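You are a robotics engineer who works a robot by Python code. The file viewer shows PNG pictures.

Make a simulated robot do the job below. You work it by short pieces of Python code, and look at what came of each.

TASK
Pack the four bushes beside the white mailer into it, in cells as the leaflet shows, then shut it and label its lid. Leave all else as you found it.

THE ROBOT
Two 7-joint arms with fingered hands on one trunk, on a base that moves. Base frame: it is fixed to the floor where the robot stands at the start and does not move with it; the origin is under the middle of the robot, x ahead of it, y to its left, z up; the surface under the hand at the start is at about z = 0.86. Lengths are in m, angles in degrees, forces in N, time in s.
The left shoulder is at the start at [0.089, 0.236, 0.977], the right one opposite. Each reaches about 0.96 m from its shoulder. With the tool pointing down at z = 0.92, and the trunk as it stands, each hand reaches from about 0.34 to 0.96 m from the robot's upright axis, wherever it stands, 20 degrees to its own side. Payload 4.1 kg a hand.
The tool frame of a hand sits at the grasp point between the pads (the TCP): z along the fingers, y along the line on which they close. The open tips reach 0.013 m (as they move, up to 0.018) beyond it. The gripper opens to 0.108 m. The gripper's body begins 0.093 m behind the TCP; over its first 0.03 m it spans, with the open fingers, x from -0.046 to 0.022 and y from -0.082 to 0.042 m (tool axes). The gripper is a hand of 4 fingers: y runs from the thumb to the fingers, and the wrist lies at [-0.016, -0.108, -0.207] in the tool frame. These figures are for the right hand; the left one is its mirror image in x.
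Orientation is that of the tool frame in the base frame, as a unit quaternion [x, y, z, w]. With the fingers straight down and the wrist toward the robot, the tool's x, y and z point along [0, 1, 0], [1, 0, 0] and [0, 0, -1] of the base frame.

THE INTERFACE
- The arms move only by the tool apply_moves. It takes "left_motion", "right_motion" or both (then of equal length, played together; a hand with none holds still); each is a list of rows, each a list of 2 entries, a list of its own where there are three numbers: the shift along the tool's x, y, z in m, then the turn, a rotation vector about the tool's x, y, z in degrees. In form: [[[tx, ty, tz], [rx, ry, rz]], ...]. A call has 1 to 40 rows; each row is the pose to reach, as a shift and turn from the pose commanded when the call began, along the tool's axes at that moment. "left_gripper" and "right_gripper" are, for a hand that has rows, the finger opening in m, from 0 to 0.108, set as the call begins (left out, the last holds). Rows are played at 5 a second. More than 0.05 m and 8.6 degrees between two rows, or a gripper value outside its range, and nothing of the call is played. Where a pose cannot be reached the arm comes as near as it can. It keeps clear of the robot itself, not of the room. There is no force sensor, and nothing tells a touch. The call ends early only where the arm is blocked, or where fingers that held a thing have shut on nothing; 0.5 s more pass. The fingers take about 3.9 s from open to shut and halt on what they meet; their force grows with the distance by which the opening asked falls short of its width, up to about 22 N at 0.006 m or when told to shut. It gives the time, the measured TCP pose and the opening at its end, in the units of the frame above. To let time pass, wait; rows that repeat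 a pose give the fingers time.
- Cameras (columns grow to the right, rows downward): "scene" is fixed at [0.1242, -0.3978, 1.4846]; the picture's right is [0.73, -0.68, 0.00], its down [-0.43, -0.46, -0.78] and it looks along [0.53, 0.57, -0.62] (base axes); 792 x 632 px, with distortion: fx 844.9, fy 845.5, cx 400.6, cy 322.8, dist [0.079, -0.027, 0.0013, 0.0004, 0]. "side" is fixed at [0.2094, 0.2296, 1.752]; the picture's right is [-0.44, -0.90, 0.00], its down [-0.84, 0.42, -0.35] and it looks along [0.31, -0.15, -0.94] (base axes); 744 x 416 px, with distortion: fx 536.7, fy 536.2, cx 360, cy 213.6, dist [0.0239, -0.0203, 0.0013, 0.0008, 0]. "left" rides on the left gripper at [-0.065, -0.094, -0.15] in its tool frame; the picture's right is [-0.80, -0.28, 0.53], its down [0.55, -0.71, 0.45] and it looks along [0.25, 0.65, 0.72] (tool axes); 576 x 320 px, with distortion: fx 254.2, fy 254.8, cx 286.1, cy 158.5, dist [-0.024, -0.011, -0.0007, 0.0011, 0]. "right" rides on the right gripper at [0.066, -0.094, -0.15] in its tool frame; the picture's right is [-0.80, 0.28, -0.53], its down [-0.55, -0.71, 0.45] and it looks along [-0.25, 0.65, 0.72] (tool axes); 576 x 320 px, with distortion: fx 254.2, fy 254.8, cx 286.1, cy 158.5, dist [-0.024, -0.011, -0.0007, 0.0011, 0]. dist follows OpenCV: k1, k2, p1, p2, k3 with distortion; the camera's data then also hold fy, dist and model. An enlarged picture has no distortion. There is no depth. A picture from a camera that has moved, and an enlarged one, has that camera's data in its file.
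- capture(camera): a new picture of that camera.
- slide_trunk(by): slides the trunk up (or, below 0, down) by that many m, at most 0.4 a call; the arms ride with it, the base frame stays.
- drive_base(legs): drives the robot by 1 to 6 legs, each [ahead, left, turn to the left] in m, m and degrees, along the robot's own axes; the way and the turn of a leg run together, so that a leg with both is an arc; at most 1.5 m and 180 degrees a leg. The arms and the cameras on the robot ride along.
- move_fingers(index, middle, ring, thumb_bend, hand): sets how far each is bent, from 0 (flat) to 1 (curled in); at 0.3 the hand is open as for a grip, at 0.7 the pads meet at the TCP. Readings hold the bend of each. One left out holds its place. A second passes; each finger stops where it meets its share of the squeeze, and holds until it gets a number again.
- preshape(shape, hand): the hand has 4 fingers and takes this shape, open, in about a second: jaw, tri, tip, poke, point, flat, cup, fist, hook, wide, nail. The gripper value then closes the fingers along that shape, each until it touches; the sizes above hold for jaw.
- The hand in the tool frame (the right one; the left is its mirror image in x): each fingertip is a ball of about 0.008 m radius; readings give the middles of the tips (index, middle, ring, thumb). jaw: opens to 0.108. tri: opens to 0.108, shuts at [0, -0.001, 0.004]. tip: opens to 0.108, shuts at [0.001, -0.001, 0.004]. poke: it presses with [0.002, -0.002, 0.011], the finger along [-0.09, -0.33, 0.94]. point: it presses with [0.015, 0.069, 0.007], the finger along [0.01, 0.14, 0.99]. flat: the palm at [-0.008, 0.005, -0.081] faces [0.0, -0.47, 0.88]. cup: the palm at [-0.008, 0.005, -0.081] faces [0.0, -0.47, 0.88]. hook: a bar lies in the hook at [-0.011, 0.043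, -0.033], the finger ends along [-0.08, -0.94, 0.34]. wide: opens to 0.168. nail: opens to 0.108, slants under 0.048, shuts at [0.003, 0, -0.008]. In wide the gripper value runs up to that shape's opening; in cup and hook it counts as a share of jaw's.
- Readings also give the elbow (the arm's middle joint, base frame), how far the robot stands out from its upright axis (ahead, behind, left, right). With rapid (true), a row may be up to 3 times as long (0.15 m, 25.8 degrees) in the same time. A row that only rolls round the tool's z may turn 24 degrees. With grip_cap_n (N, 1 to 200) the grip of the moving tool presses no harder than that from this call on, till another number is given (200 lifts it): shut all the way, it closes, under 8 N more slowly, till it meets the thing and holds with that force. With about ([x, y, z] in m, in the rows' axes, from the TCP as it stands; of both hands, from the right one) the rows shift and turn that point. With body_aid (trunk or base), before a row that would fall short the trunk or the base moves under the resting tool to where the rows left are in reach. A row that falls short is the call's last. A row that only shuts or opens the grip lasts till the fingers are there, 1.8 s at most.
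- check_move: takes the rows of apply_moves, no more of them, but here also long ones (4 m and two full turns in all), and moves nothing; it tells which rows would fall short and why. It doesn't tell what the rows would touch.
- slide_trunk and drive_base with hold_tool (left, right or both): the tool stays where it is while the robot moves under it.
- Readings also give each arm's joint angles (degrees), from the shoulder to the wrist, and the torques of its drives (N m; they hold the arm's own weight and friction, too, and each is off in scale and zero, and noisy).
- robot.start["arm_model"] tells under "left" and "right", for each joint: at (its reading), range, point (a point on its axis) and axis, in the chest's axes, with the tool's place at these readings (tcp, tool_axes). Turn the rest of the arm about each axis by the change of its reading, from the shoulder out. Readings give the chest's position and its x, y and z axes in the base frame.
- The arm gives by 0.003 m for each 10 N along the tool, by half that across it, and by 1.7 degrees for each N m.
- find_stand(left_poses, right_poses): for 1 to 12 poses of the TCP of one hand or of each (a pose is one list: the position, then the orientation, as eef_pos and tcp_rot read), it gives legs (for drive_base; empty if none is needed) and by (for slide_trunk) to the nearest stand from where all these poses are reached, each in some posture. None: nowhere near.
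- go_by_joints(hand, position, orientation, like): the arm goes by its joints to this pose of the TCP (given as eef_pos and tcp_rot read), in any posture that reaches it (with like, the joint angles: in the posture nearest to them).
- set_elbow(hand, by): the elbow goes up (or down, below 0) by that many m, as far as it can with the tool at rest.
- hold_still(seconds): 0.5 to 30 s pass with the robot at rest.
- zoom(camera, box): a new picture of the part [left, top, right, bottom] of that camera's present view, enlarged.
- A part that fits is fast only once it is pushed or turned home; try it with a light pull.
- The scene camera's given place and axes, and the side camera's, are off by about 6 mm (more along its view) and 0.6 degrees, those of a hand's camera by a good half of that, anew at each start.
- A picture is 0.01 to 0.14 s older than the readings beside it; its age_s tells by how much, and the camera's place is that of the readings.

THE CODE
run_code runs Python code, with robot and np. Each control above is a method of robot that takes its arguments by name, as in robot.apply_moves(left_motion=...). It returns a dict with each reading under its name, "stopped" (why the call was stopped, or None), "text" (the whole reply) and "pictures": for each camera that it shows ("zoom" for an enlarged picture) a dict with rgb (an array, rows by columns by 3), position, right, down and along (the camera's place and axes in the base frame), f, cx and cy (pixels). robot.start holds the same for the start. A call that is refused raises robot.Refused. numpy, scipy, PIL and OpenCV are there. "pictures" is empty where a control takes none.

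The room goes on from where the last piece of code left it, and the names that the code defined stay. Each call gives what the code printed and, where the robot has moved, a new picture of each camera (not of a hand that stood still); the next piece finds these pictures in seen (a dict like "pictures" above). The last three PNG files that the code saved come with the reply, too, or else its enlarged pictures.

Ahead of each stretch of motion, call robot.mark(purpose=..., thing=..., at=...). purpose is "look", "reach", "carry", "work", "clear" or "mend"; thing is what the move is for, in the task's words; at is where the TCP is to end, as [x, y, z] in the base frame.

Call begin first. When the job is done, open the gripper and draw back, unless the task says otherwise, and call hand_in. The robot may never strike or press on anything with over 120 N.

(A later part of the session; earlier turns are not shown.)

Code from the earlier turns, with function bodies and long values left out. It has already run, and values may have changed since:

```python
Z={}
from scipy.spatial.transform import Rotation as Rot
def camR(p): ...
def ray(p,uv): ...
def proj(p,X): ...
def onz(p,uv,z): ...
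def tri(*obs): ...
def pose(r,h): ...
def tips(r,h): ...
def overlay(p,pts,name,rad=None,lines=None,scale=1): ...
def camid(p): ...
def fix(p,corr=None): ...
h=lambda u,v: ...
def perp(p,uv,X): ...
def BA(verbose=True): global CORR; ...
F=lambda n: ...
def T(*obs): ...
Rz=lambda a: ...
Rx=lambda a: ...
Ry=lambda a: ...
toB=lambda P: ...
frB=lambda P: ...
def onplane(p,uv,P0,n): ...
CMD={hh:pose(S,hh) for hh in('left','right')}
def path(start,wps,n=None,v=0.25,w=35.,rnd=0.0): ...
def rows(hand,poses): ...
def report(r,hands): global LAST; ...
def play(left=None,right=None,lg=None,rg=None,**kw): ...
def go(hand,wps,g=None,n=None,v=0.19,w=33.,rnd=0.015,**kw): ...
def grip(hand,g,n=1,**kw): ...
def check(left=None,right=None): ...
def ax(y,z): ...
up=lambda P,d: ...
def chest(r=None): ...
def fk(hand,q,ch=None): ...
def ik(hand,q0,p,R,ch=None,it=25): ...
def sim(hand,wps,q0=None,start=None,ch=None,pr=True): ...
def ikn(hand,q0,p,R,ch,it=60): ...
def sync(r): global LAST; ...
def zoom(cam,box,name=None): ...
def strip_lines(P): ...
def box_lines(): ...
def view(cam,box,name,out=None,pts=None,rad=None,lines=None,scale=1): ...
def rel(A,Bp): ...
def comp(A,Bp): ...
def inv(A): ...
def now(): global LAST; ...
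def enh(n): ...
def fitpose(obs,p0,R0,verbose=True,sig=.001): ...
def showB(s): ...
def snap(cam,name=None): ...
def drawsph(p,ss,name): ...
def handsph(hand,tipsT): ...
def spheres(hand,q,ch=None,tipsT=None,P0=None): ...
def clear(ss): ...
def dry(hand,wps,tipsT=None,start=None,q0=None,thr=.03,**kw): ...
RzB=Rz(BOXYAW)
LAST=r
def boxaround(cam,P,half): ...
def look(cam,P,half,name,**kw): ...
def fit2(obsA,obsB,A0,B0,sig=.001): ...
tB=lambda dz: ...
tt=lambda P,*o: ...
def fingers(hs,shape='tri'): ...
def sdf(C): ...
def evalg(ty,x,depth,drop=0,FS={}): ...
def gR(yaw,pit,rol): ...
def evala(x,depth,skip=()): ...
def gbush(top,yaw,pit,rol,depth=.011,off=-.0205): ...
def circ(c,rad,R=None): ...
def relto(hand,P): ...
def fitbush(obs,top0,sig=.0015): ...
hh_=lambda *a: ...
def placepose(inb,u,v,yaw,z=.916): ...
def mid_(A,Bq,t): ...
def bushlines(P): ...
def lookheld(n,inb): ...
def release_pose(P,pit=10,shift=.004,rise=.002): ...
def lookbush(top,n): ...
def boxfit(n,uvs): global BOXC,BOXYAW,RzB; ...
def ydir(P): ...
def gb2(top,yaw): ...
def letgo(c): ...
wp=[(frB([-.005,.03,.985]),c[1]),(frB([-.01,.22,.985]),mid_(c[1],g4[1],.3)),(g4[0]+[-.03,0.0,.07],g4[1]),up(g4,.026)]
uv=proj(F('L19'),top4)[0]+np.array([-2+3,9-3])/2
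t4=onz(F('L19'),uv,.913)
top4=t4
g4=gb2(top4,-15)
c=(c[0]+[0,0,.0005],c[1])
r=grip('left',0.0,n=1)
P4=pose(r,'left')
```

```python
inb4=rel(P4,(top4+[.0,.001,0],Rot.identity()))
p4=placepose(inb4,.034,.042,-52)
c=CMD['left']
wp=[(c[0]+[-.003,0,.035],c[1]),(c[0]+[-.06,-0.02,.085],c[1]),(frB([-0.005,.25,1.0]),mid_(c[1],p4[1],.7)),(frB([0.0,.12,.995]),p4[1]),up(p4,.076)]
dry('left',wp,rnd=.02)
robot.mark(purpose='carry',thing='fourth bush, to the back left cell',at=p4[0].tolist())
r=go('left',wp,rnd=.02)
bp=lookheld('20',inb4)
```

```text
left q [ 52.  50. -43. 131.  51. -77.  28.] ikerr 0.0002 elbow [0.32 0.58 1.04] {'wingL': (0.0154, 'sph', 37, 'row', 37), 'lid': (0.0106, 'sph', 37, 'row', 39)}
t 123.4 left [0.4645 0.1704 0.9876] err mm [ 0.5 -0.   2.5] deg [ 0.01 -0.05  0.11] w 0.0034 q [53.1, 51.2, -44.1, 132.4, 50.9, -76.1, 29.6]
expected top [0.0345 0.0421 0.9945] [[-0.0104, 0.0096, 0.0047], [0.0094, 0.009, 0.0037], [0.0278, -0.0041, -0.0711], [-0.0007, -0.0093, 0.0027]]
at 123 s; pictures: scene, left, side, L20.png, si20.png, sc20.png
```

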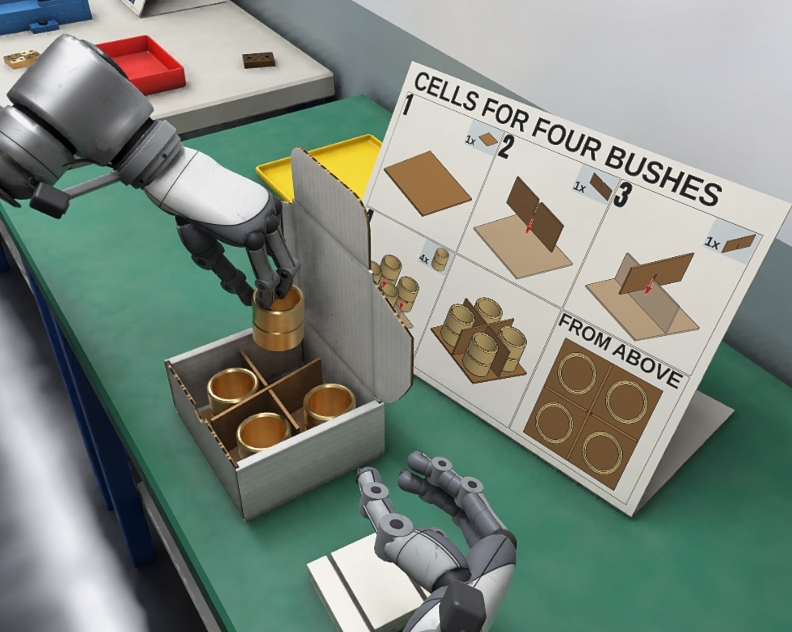

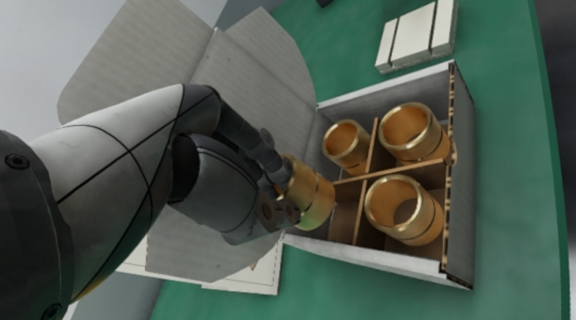

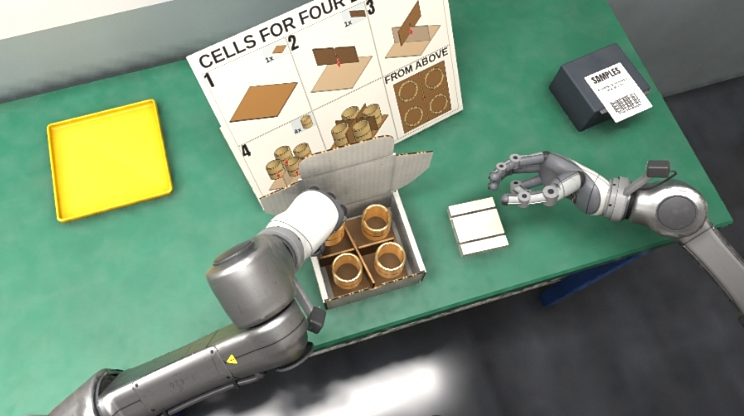

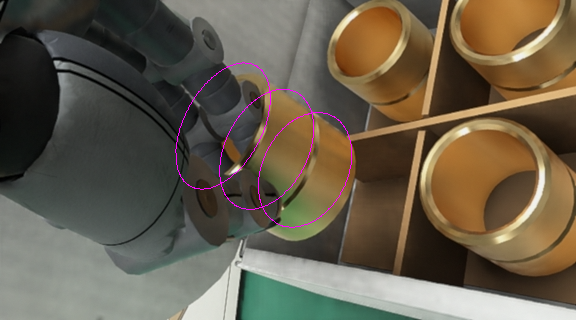

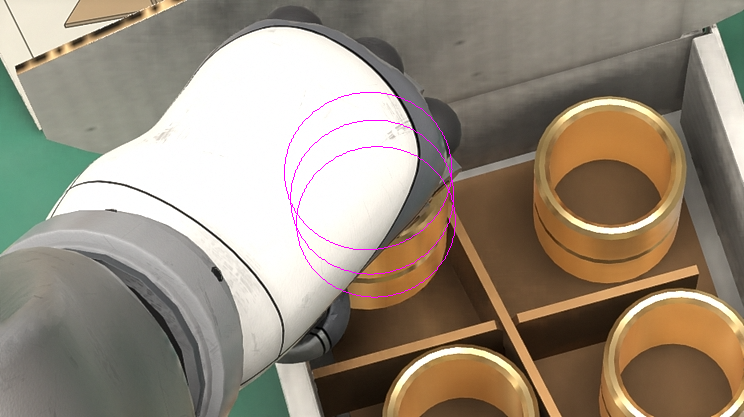

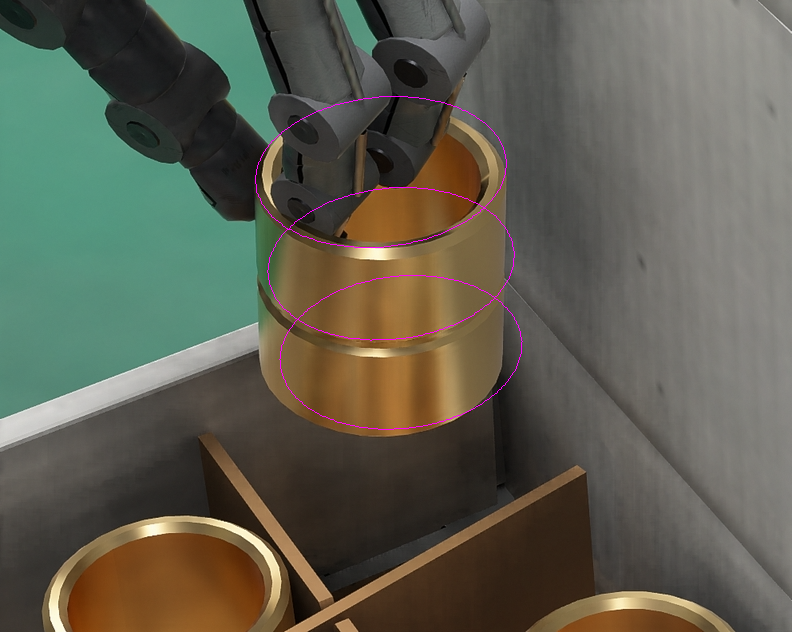

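```python
bp=fitbush([('sc20',[(256,185),(290,235),(378,260),(460,240),(507,180),(480,128)],.025,-.0015),('sc20',[(260,287),(305,334),(378,353),(450,337),(497,297)],.025,-.025),('sc20',[(263,372),(305,418),(380,436),(460,417),(500,375)],.025,-.0485),
('L20',[(271,105),(260,145),(232,174),(245,74)],.025,-.0015),('L20',[(316,130),(308,175),(282,207)],.025,-.025),('L20',[(356,160),(338,213),(292,240),(340,120)],.025,-.0485),
('si20',[(365,309),(410,296),(440,265)],.025,-.0485)],bp[0])
print('top',toB(bp[0]),'bottom',toB(bp[0]+bp[1].apply([0,0,-.05])),'lowest',min(p[2] for p in bushlines(bp)[2])-.0015)
```

```text
fit cost 74.4 top [0.4761 0.1528 0.9932] tilt [3.6827 3.1032] ['L20', 'sc20', 'si20'] [ 0.0001  0.0005 -0.0003  0.0002 -0.0013 -0.0007  0.0006  0.0001  0.0002]
top [0.0339 0.043  0.9932] bottom [0.0307 0.0457 0.9434] lowest 0.9412557939823999
at 123 s; pictures: none, as the robot has not moved
```

```python
c=CMD['left'];D=lambda du,dv,dz:(c[0]+RzB.apply([du,dv,dz]),c[1])
r=go('left',[D(.003,-.0005,-.008),D(.003,-.0005,-.040),D(.006,-.0205,-.054),D(.006,-.0205,-.0755)],n=16,rnd=.003)
print(r['left_fingertips'])
look('scene',frB([0,0.01,.92]),.085,'a',lines=box_lines());look('left',frB([.0,.01,.92]),.085,'b',scale=2)
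```

```text
t 127.1 left [0.4658 0.1508 0.9108] err mm [-0.6  1.6  1.2] deg [-0.06 -0.19 -0.  ] w 0.0033 q [47.1, 45.8, -50.0, 128.0, 39.7, -71.6, 28.3]
[[-0.0104, 0.0096, 0.0047], [0.0094, 0.009, 0.0037], [0.0278, -0.0041, -0.0711], [-0.0007, -0.0093, 0.0027]]
at 127 s; pictures: scene, left, side, a.png, b.png
```

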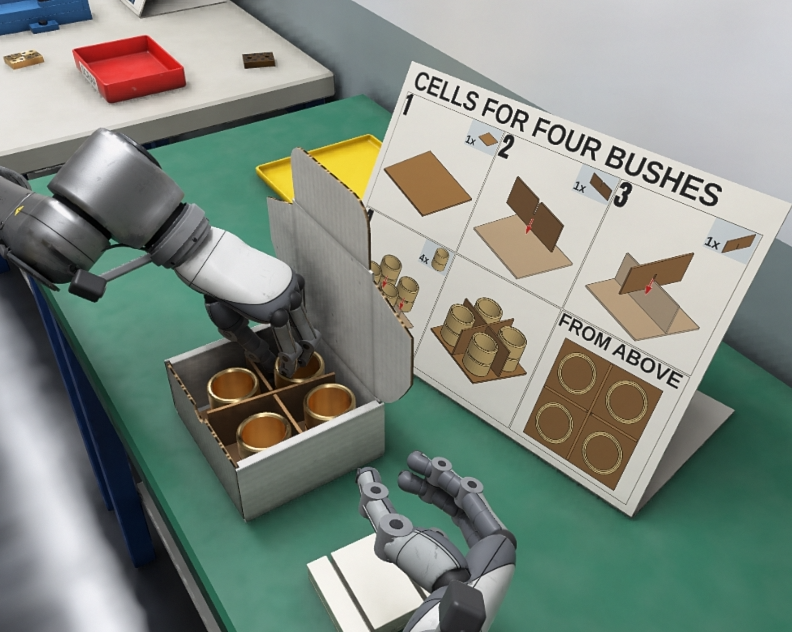

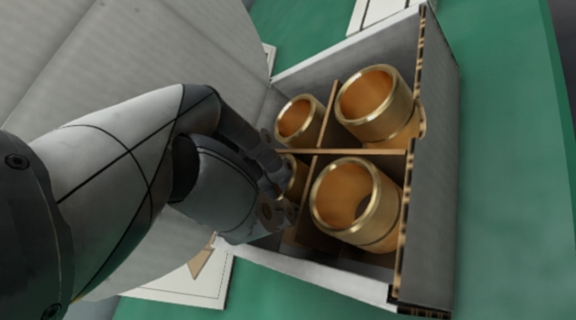

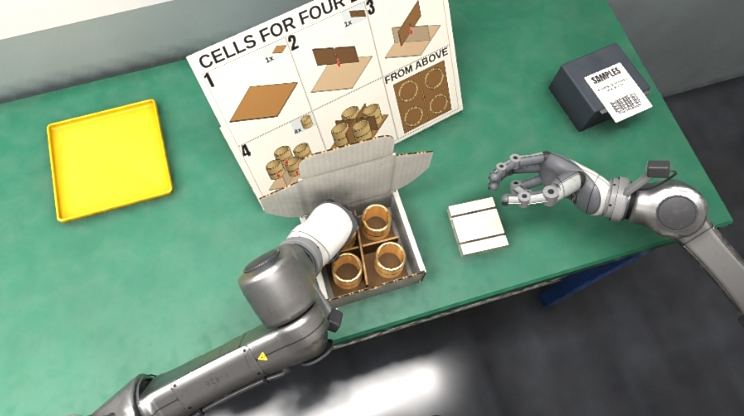

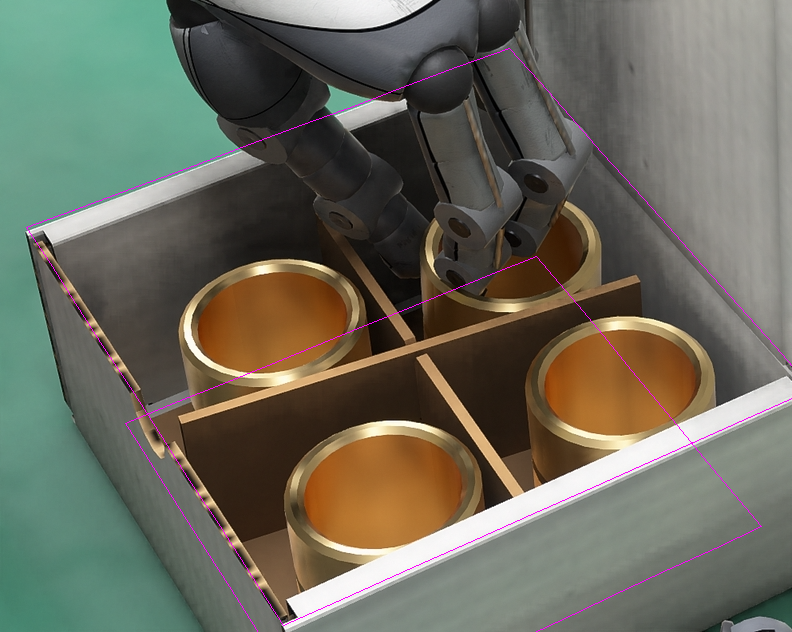

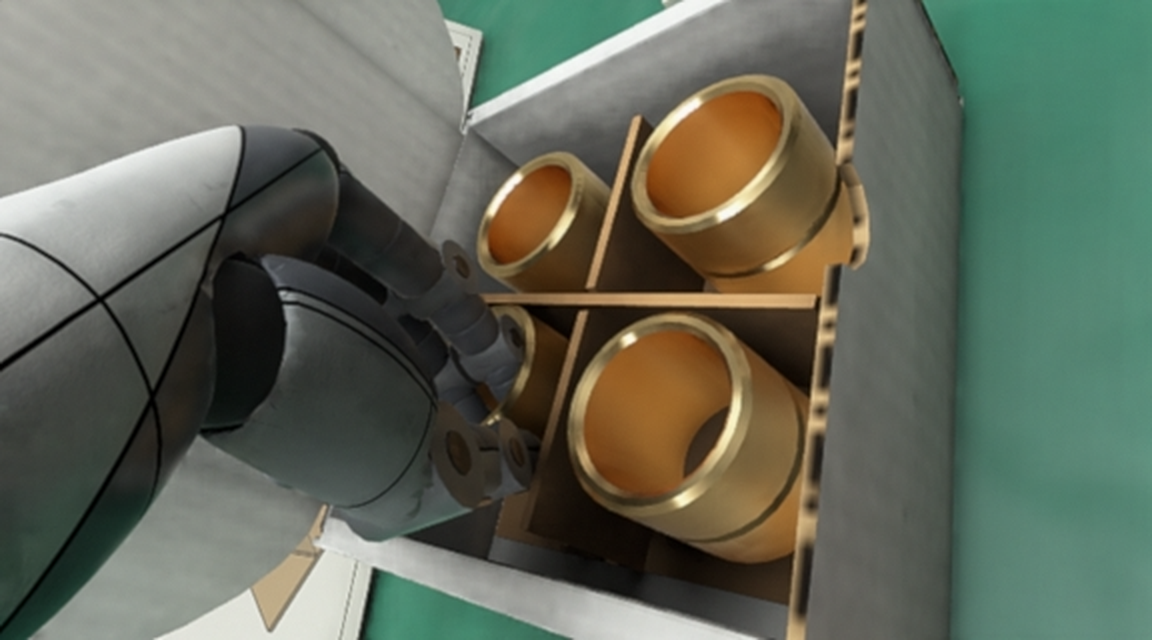

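```python
c=CMD['left']
robot.mark(purpose='clear',thing='fourth bush',at=up(c,.047)[0].tolist())
r=play(left=[(c[0]+RzB.apply([du,0,dz]),c[1]) for du,dz in[(0,.003),(0,.007),(0,.012),(0,.019),(0,.029),(0,.040),(0,.047)]],lg=.021)
print(r['left_fingertips'],clear(spheres('left',r['left_joint angles'],P0=pose(r,'left')))['lid'])
look('scene',frB([0,0.0,.92]),.085,'a');look('left',frB([.0,.0,.92]),.085,'b',scale=2);look('right',frB([.05,0,1.0]),.12,'c',scale=2)
```

```text
t 128.8 left [0.4661 0.1501 0.9569] err mm [-0.3  0.9  0.3] deg [-0.18 -0.22  0.1 ] w 0.0221 q [51.7, 47.1, -47.2, 129.9, 45.4, -75.3, 29.6]
[[-0.0095, 0.0187, 0.004], [0.0097, 0.0184, 0.004], [0.0265, -0.008, -0.0605], [0.0013, -0.0193, 0.0035]] (np.float64(0.0054323508217946105), np.int64(37))
at 129 s; pictures: scene, left, side, a.png, b.png, c.png
```

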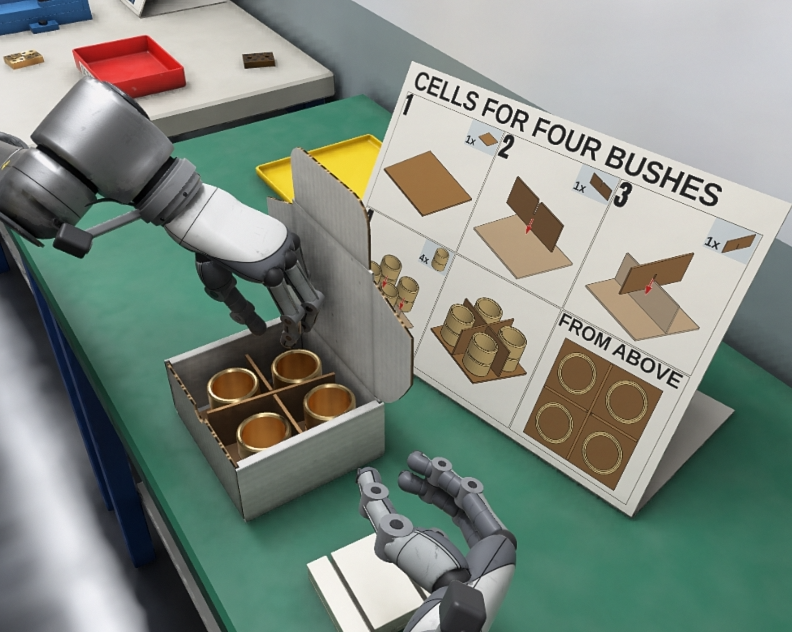

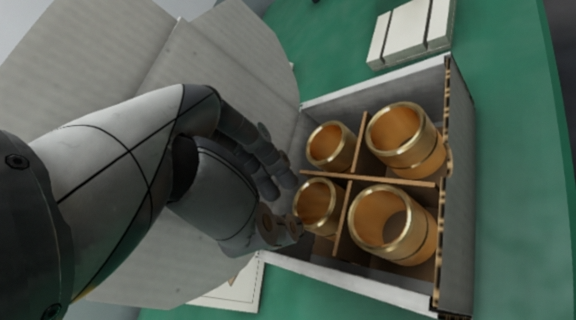

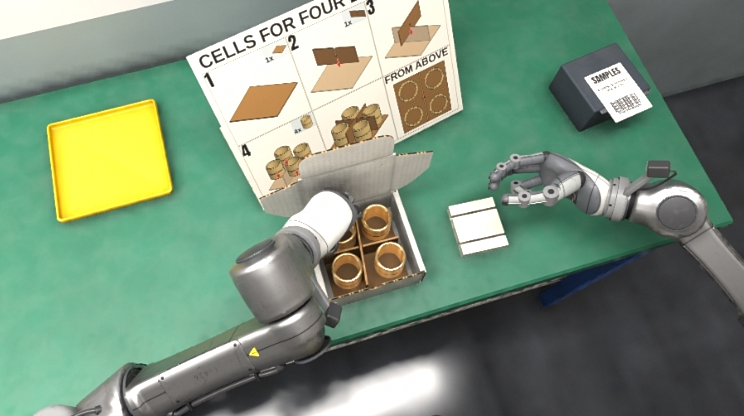

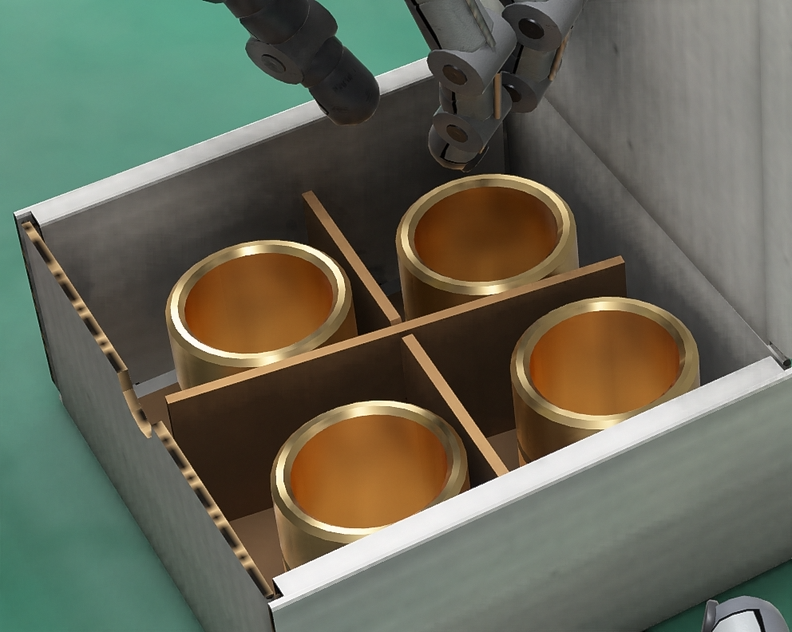

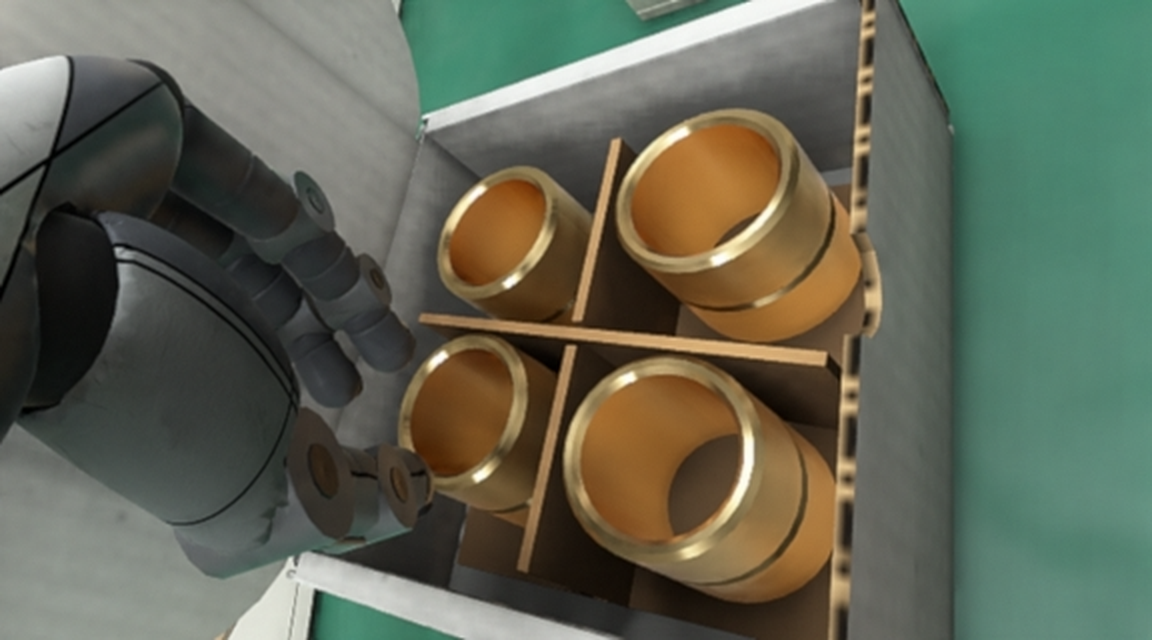

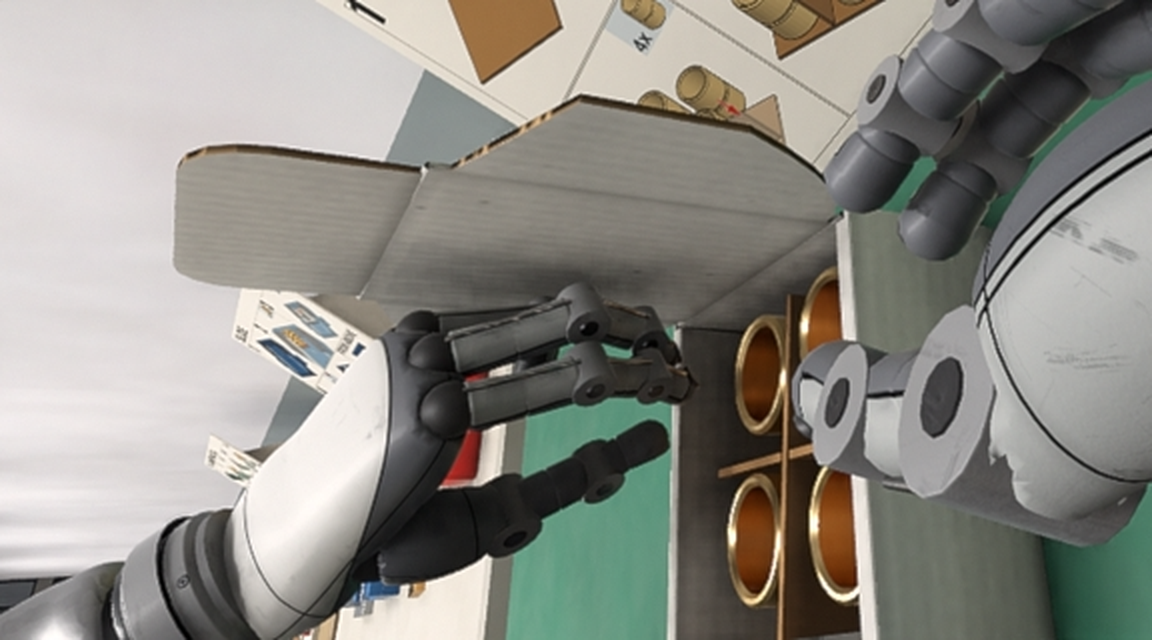

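```python
Z['sc21']=Z['a'];Z['L21']=Z['b']
print('B front',toB(T(('sc21',(167,399)),('L21',h(826,358)))[0]),'B back',toB(T(('sc21',(622,260)),('L21',h(419,319)))[0]),'A left',toB(T(('sc21',(307,193)),('L21',h(523,571)))[0]),'A right',toB(onz(F('L21'),h(616,139),.916)))
for u in[(259,301),(370,468),(487,231),(605,361)]: print(toB(onz(F('sc21'),u,.916)))
RR=CMD['right'][1]
THR=np.array([-.0055,-.0495,.002])
atpt=lambda P,R,pt:(frB(P)-R.apply(pt),R)
def wingpt(ang,sg,rad=.044,z=1.02): return np.array([.0735-rad*np.sin(np.radians(ang)),sg*(.0725+rad*np.cos(np.radians(ang))),z])
OPEN_R=[[.009,.0495,.004],[-.01,.0505,.004],[-.027,-.007,-.06],THR]
wp=[atpt([.097,-.165,1.02],RR,THR),atpt([.095,-.116,1.02],RR,THR)]
dry('right',wp,OPEN_R,rnd=.01)
robot.mark(purpose='reach',thing="mailer lid's right wing",at=wp[-1][0].tolist())
r=go('right',wp,g=.085,n=12,rnd=.01,grip_cap_n=200)
print(r['right_fingertips'],toB(tips(r,'right')))
```

```text
B front [-0.0619  0.0102  0.9155] B back [ 0.0652 -0.0062  0.9152] A left [0.0032 0.0655 0.9156] A right [ 0.0005 -0.0615  0.916 ]
[-0.0271  0.0309  0.916 ]
[-0.0289 -0.0418  0.916 ]
[0.0381 0.023  0.916 ]
[ 0.0407 -0.04    0.916 ]
right q [  41.   39.  -29.   79.  -75.   40. -124.] ikerr 0.0001 elbow [ 0.11 -0.3   0.95] {'table': (0.0279, 'sph', 4, 'row', 26), 'wingR': (0.0096, 'sph', 41, 'row', 39)}
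t 131.5 right [ 0.5528 -0.0237  1.0046] err mm [-2.1  0.7  0.5] deg [ 0.27  0.01 -0.13] w 0.0841 q [40.1, 40.1, -28.8, 80.1, -74.9, 39.3, -123.4]
[[0.0086, 0.0502, 0.0037], [-0.0106, 0.0507, 0.0031], [-0.0263, -0.0073, -0.06], [-0.0063, -0.0506, 0.0038]] [[ 0.1892 -0.1137  0.9911]
 [ 0.1815 -0.1143  0.9735]
 [ 0.1223 -0.1774  0.9836]
 [ 0.0915 -0.1138  1.0203]]
at 132 s; pictures: scene, right, side
```

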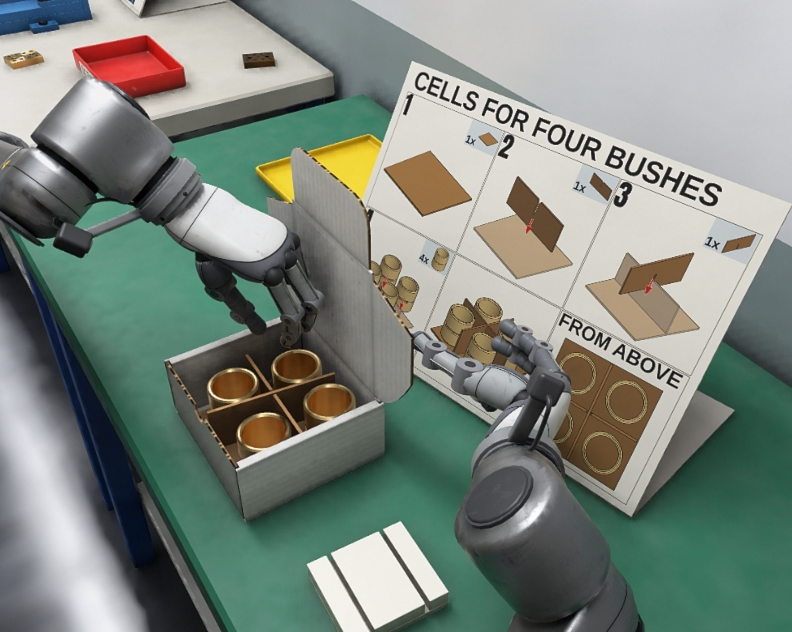

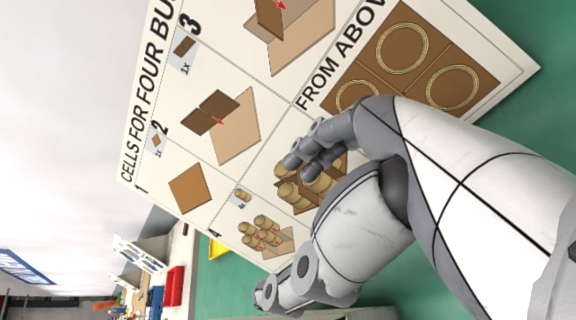

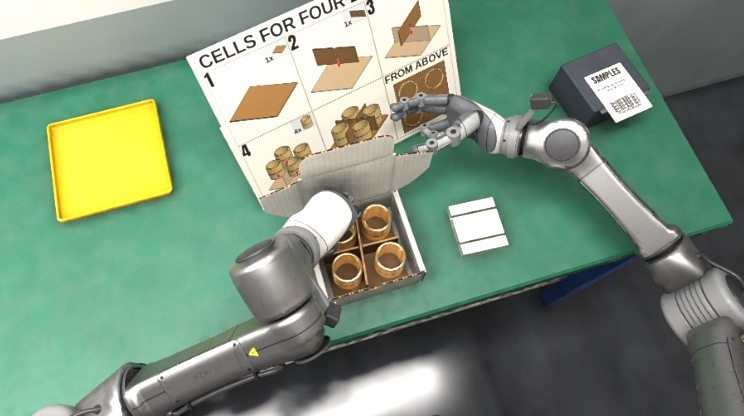

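```python
CMD['right']=(CMD['right'][0]+[-.0012,0,.0005],CMD['right'][1])
THR=np.array([-.006,-.0503,.003])
wp=[atpt(wingpt(a,-1),RR,THR) for a in range(0,106,15)]
dry('right',wp,rnd=.004)
robot.mark(purpose='work',thing="mailer lid's right wing, folded in",at=wp[-1][0].tolist())
r=go('right',wp,n=12,rnd=.004)
print(r['right_fingertips'],toB(tips(r,'right')))
look('side',frB([0.03,0,1.0]),.11,'a',lines=box_lines(),scale=2);look('scene',frB([0.05,0,1.0]),.14,'b')
```

```text
right q [  39.   43.  -35.   94.  -87.   32. -106.] ikerr 0.0002 elbow [ 0.09 -0.32  0.95] {'wingR': (-0.0116, 'sph', 11, 'row', 39), 'lid': (0.0081, 'sph', 38, 'row', 39)}
t 134.4 right [0.5016 0.0375 1.0048] err mm [-0.5 -2.1  0.6] deg [0.28 0.08 0.16] w 0.0841 q [38.5, 43.2, -34.4, 94.2, -86.8, 31.6, -105.9]
[[0.0086, 0.0502, 0.0037], [-0.0106, 0.0507, 0.0031], [-0.0263, -0.0073, -0.06], [-0.0063, -0.0517, 0.0017]] [[ 0.1281 -0.0621  0.9913]
 [ 0.1204 -0.0626  0.9737]
 [ 0.0616 -0.1261  0.9838]
 [ 0.0295 -0.0647  1.0211]]
at 134 s; pictures: scene, right, side, a.png, b.png
```

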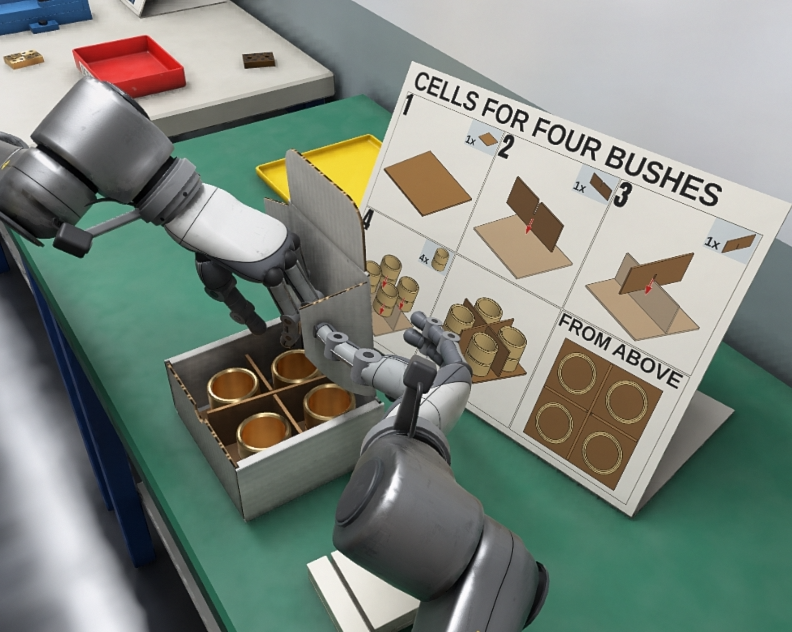

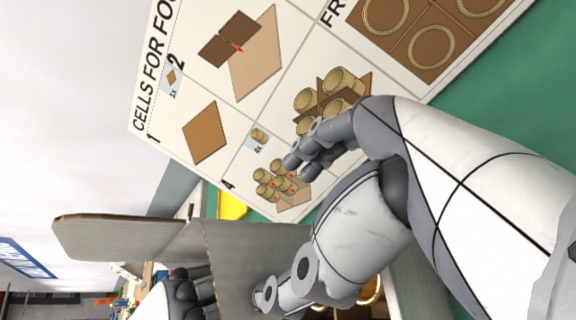

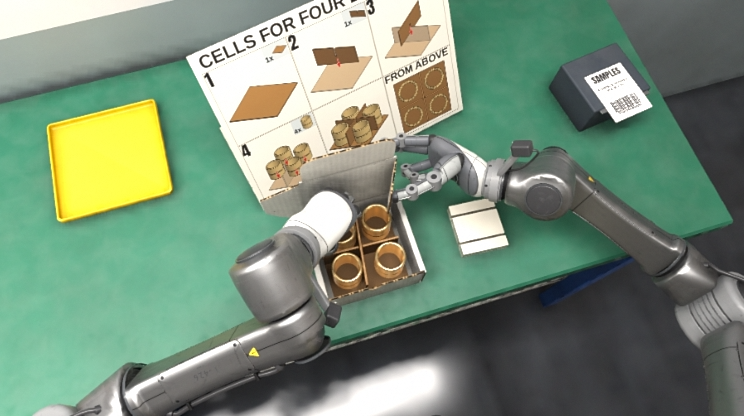

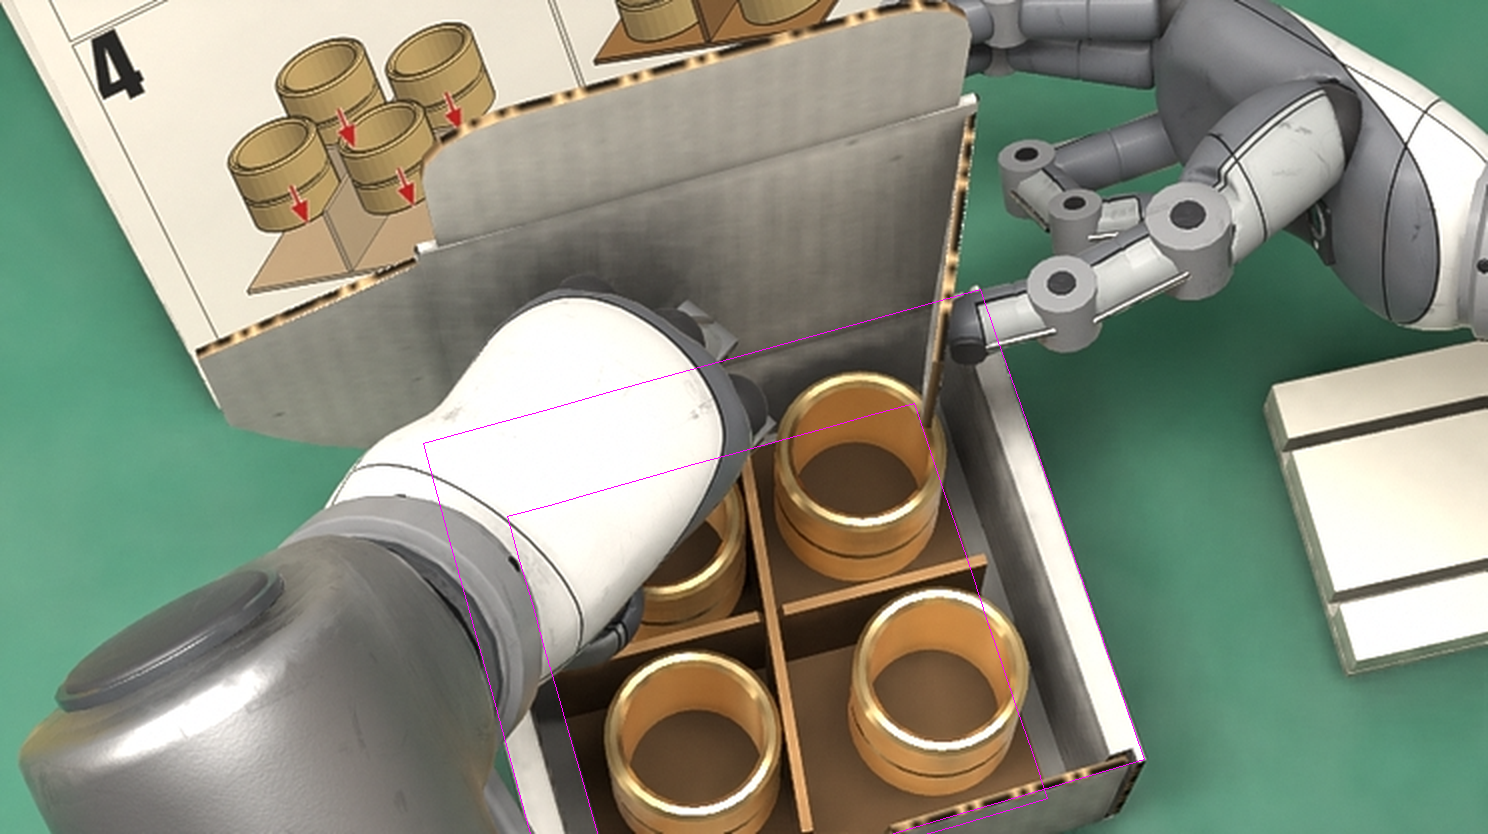

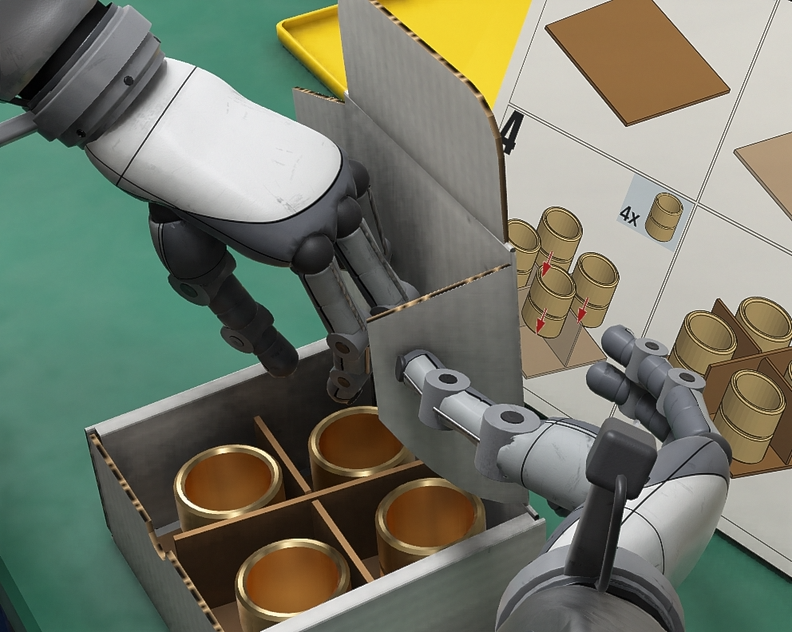

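```python
print('wing tip',toB(T(('a',h(946,305)),('b',(367,321)))[0]),'lid corner',toB(T(('a',h(972,98)),('b',(511,248)))[0]))
w=atpt([.026,-.115,1.02],RR,THR)
robot.mark(purpose='clear',thing="mailer lid's right wing",at=w[0].tolist())
r=go('right',[w],n=5)
look('side',frB([0.03,0,1.0]),.11,'a',lines=box_lines(),scale=2);look('scene',frB([0.05,0,1.0]),.14,'b')
```

```text
wing tip [ 0.02   -0.0505  1.0487] lid corner [ 0.069  -0.0704  1.0731]
t 136.0 right [ 0.4874 -0.0135  1.0052] err mm [-0.4 -0.9  1. ] deg [ 0.14  0.16 -0.22] w 0.0862 q [33.9, 46.4, -29.4, 94.2, -79.2, 34.9, -114.4]
at 136 s; pictures: scene, right, side, a.png, b.png
```

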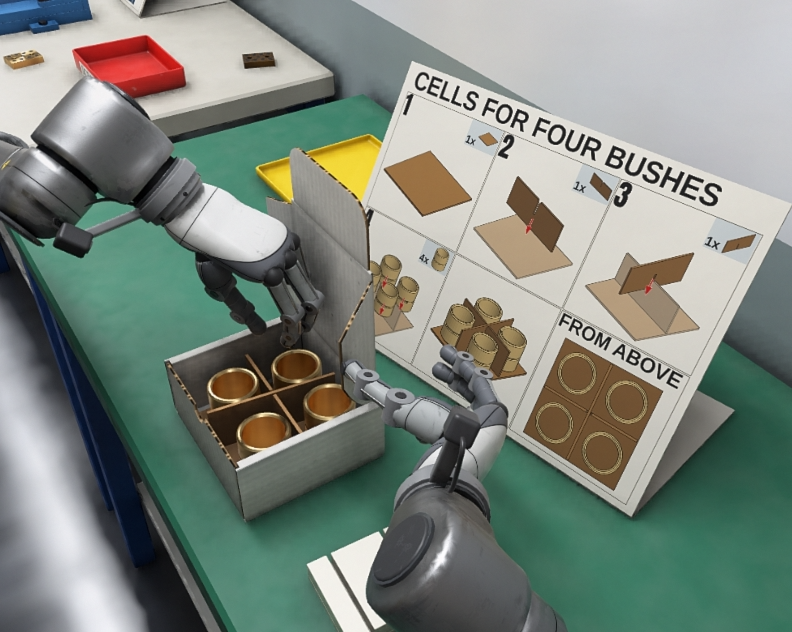

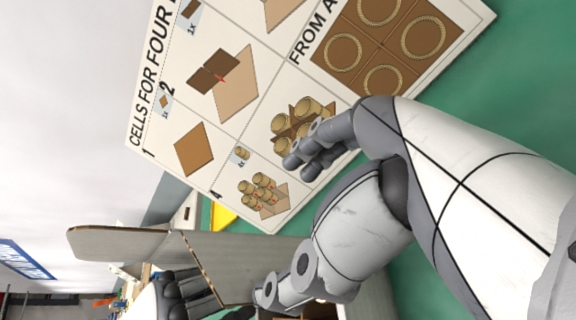

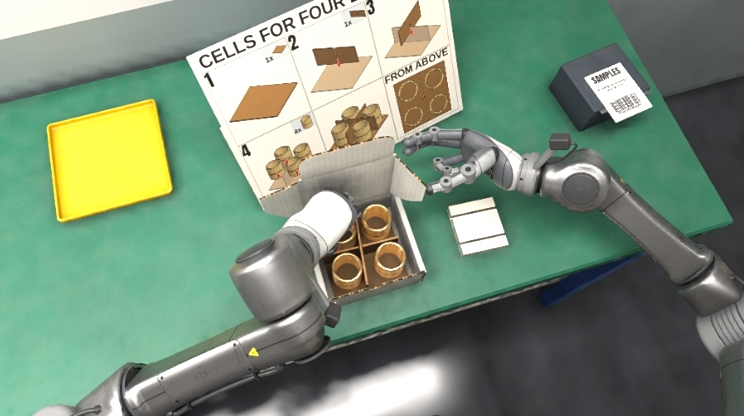

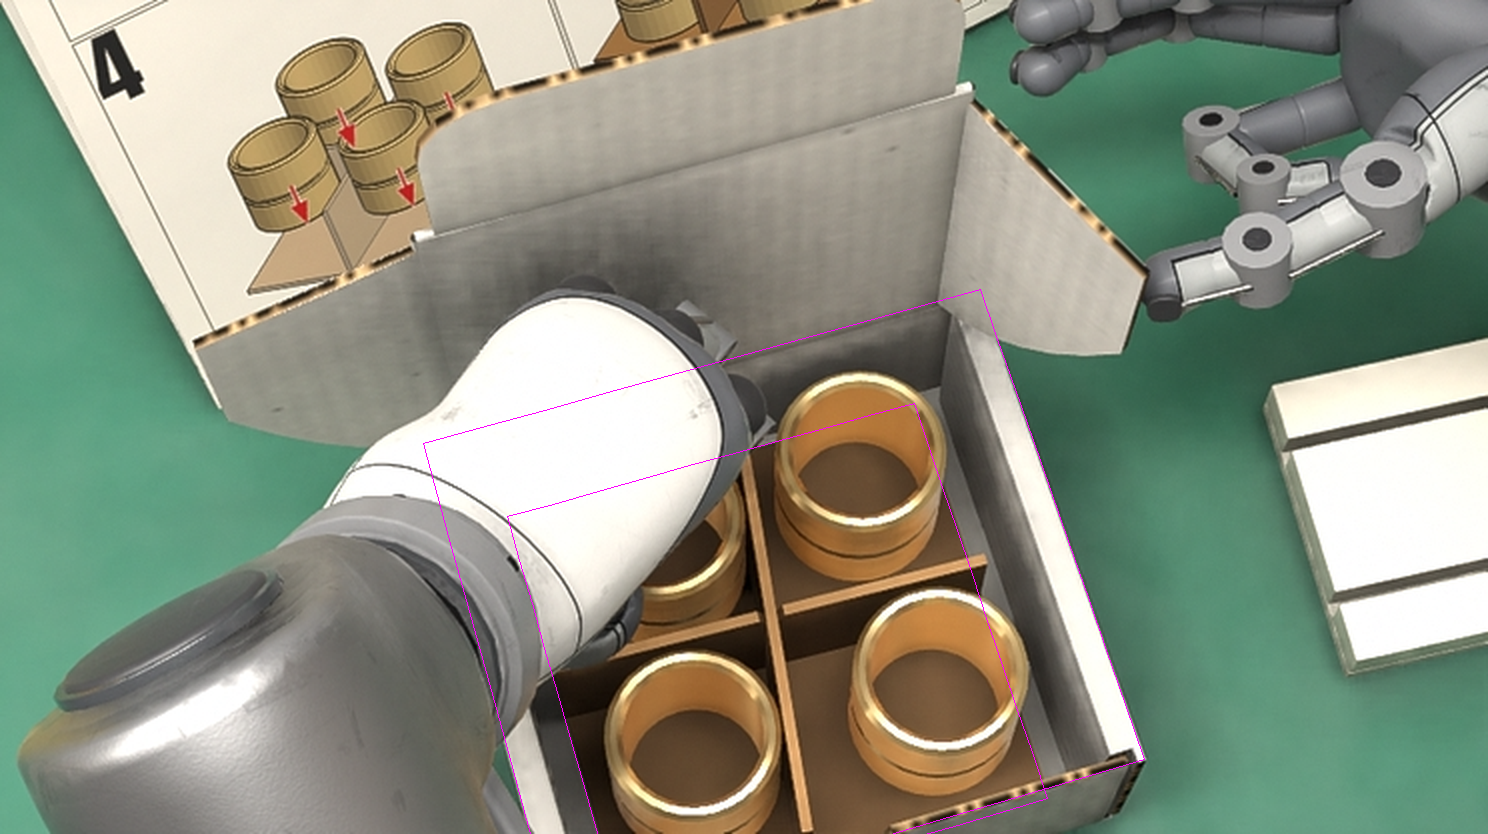

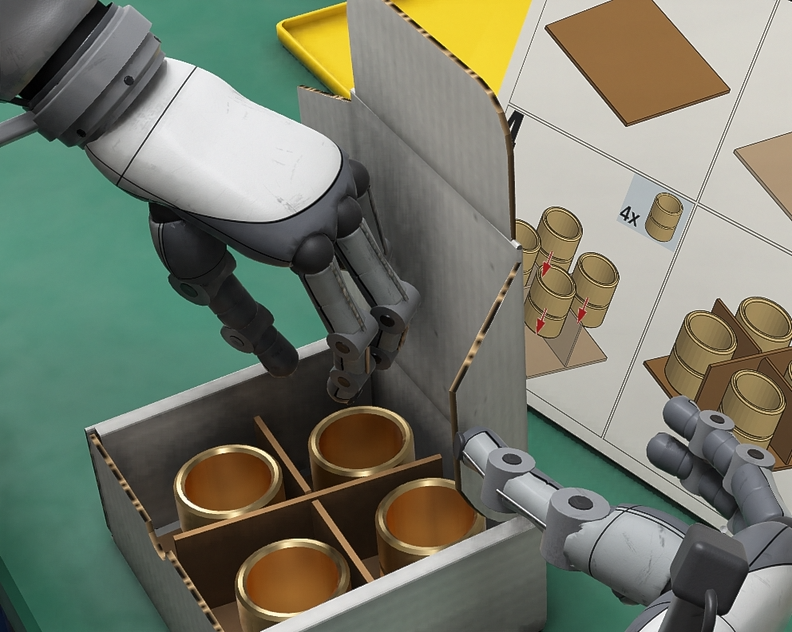

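```python
print('wing tip',toB(T(('a',h(1146,272)),('b',(452,391)))[0]),toB(tips(LAST,'right')[3]))
tt_=tips(LAST,'right')[3]
look('side',tt_,.03,'a');look('right',tt_,.04,'b');look('scene',tt_,.04,'c')
```

```text
wing tip [ 0.0225 -0.1036  1.0444] [ 0.0263 -0.1152  1.0205]
at 136 s; pictures: a.png, b.png, c.png
```

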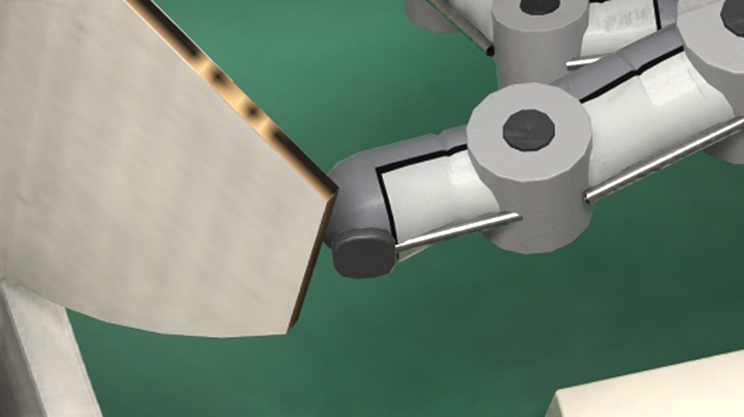

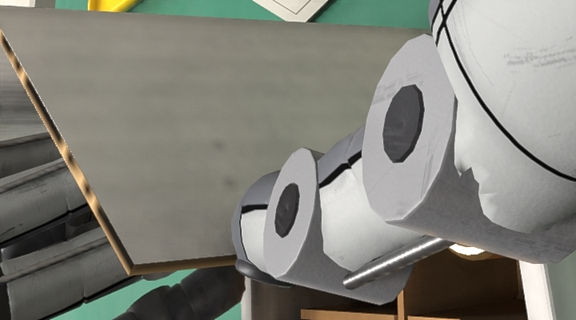

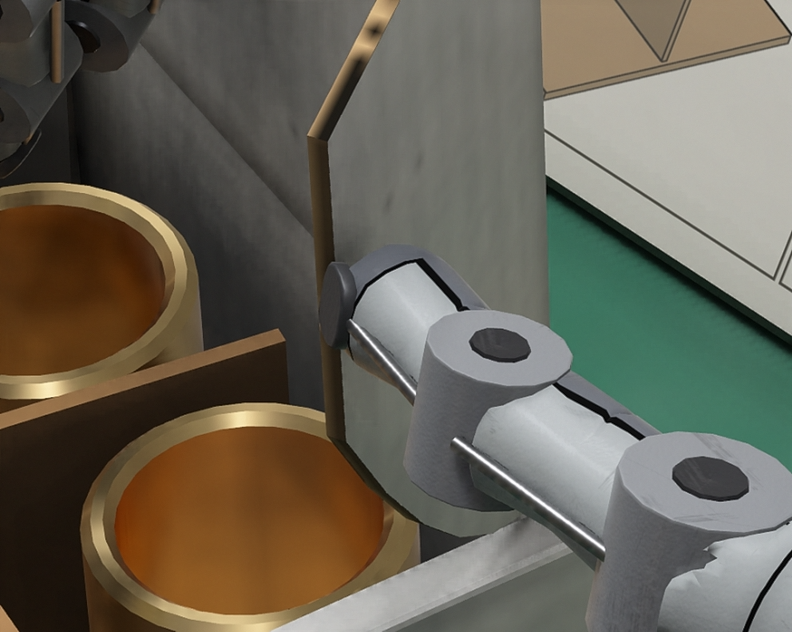

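```python
from matplotlib.path import Path as MP
```

```text
Traceback (most recent call last):
  File "code74", line 2, in <module>
    from matplotlib.path import Path as MP
ModuleNotFoundError: No module named 'matplotlib'
at 136 s; pictures: none, as the robot has not moved
```

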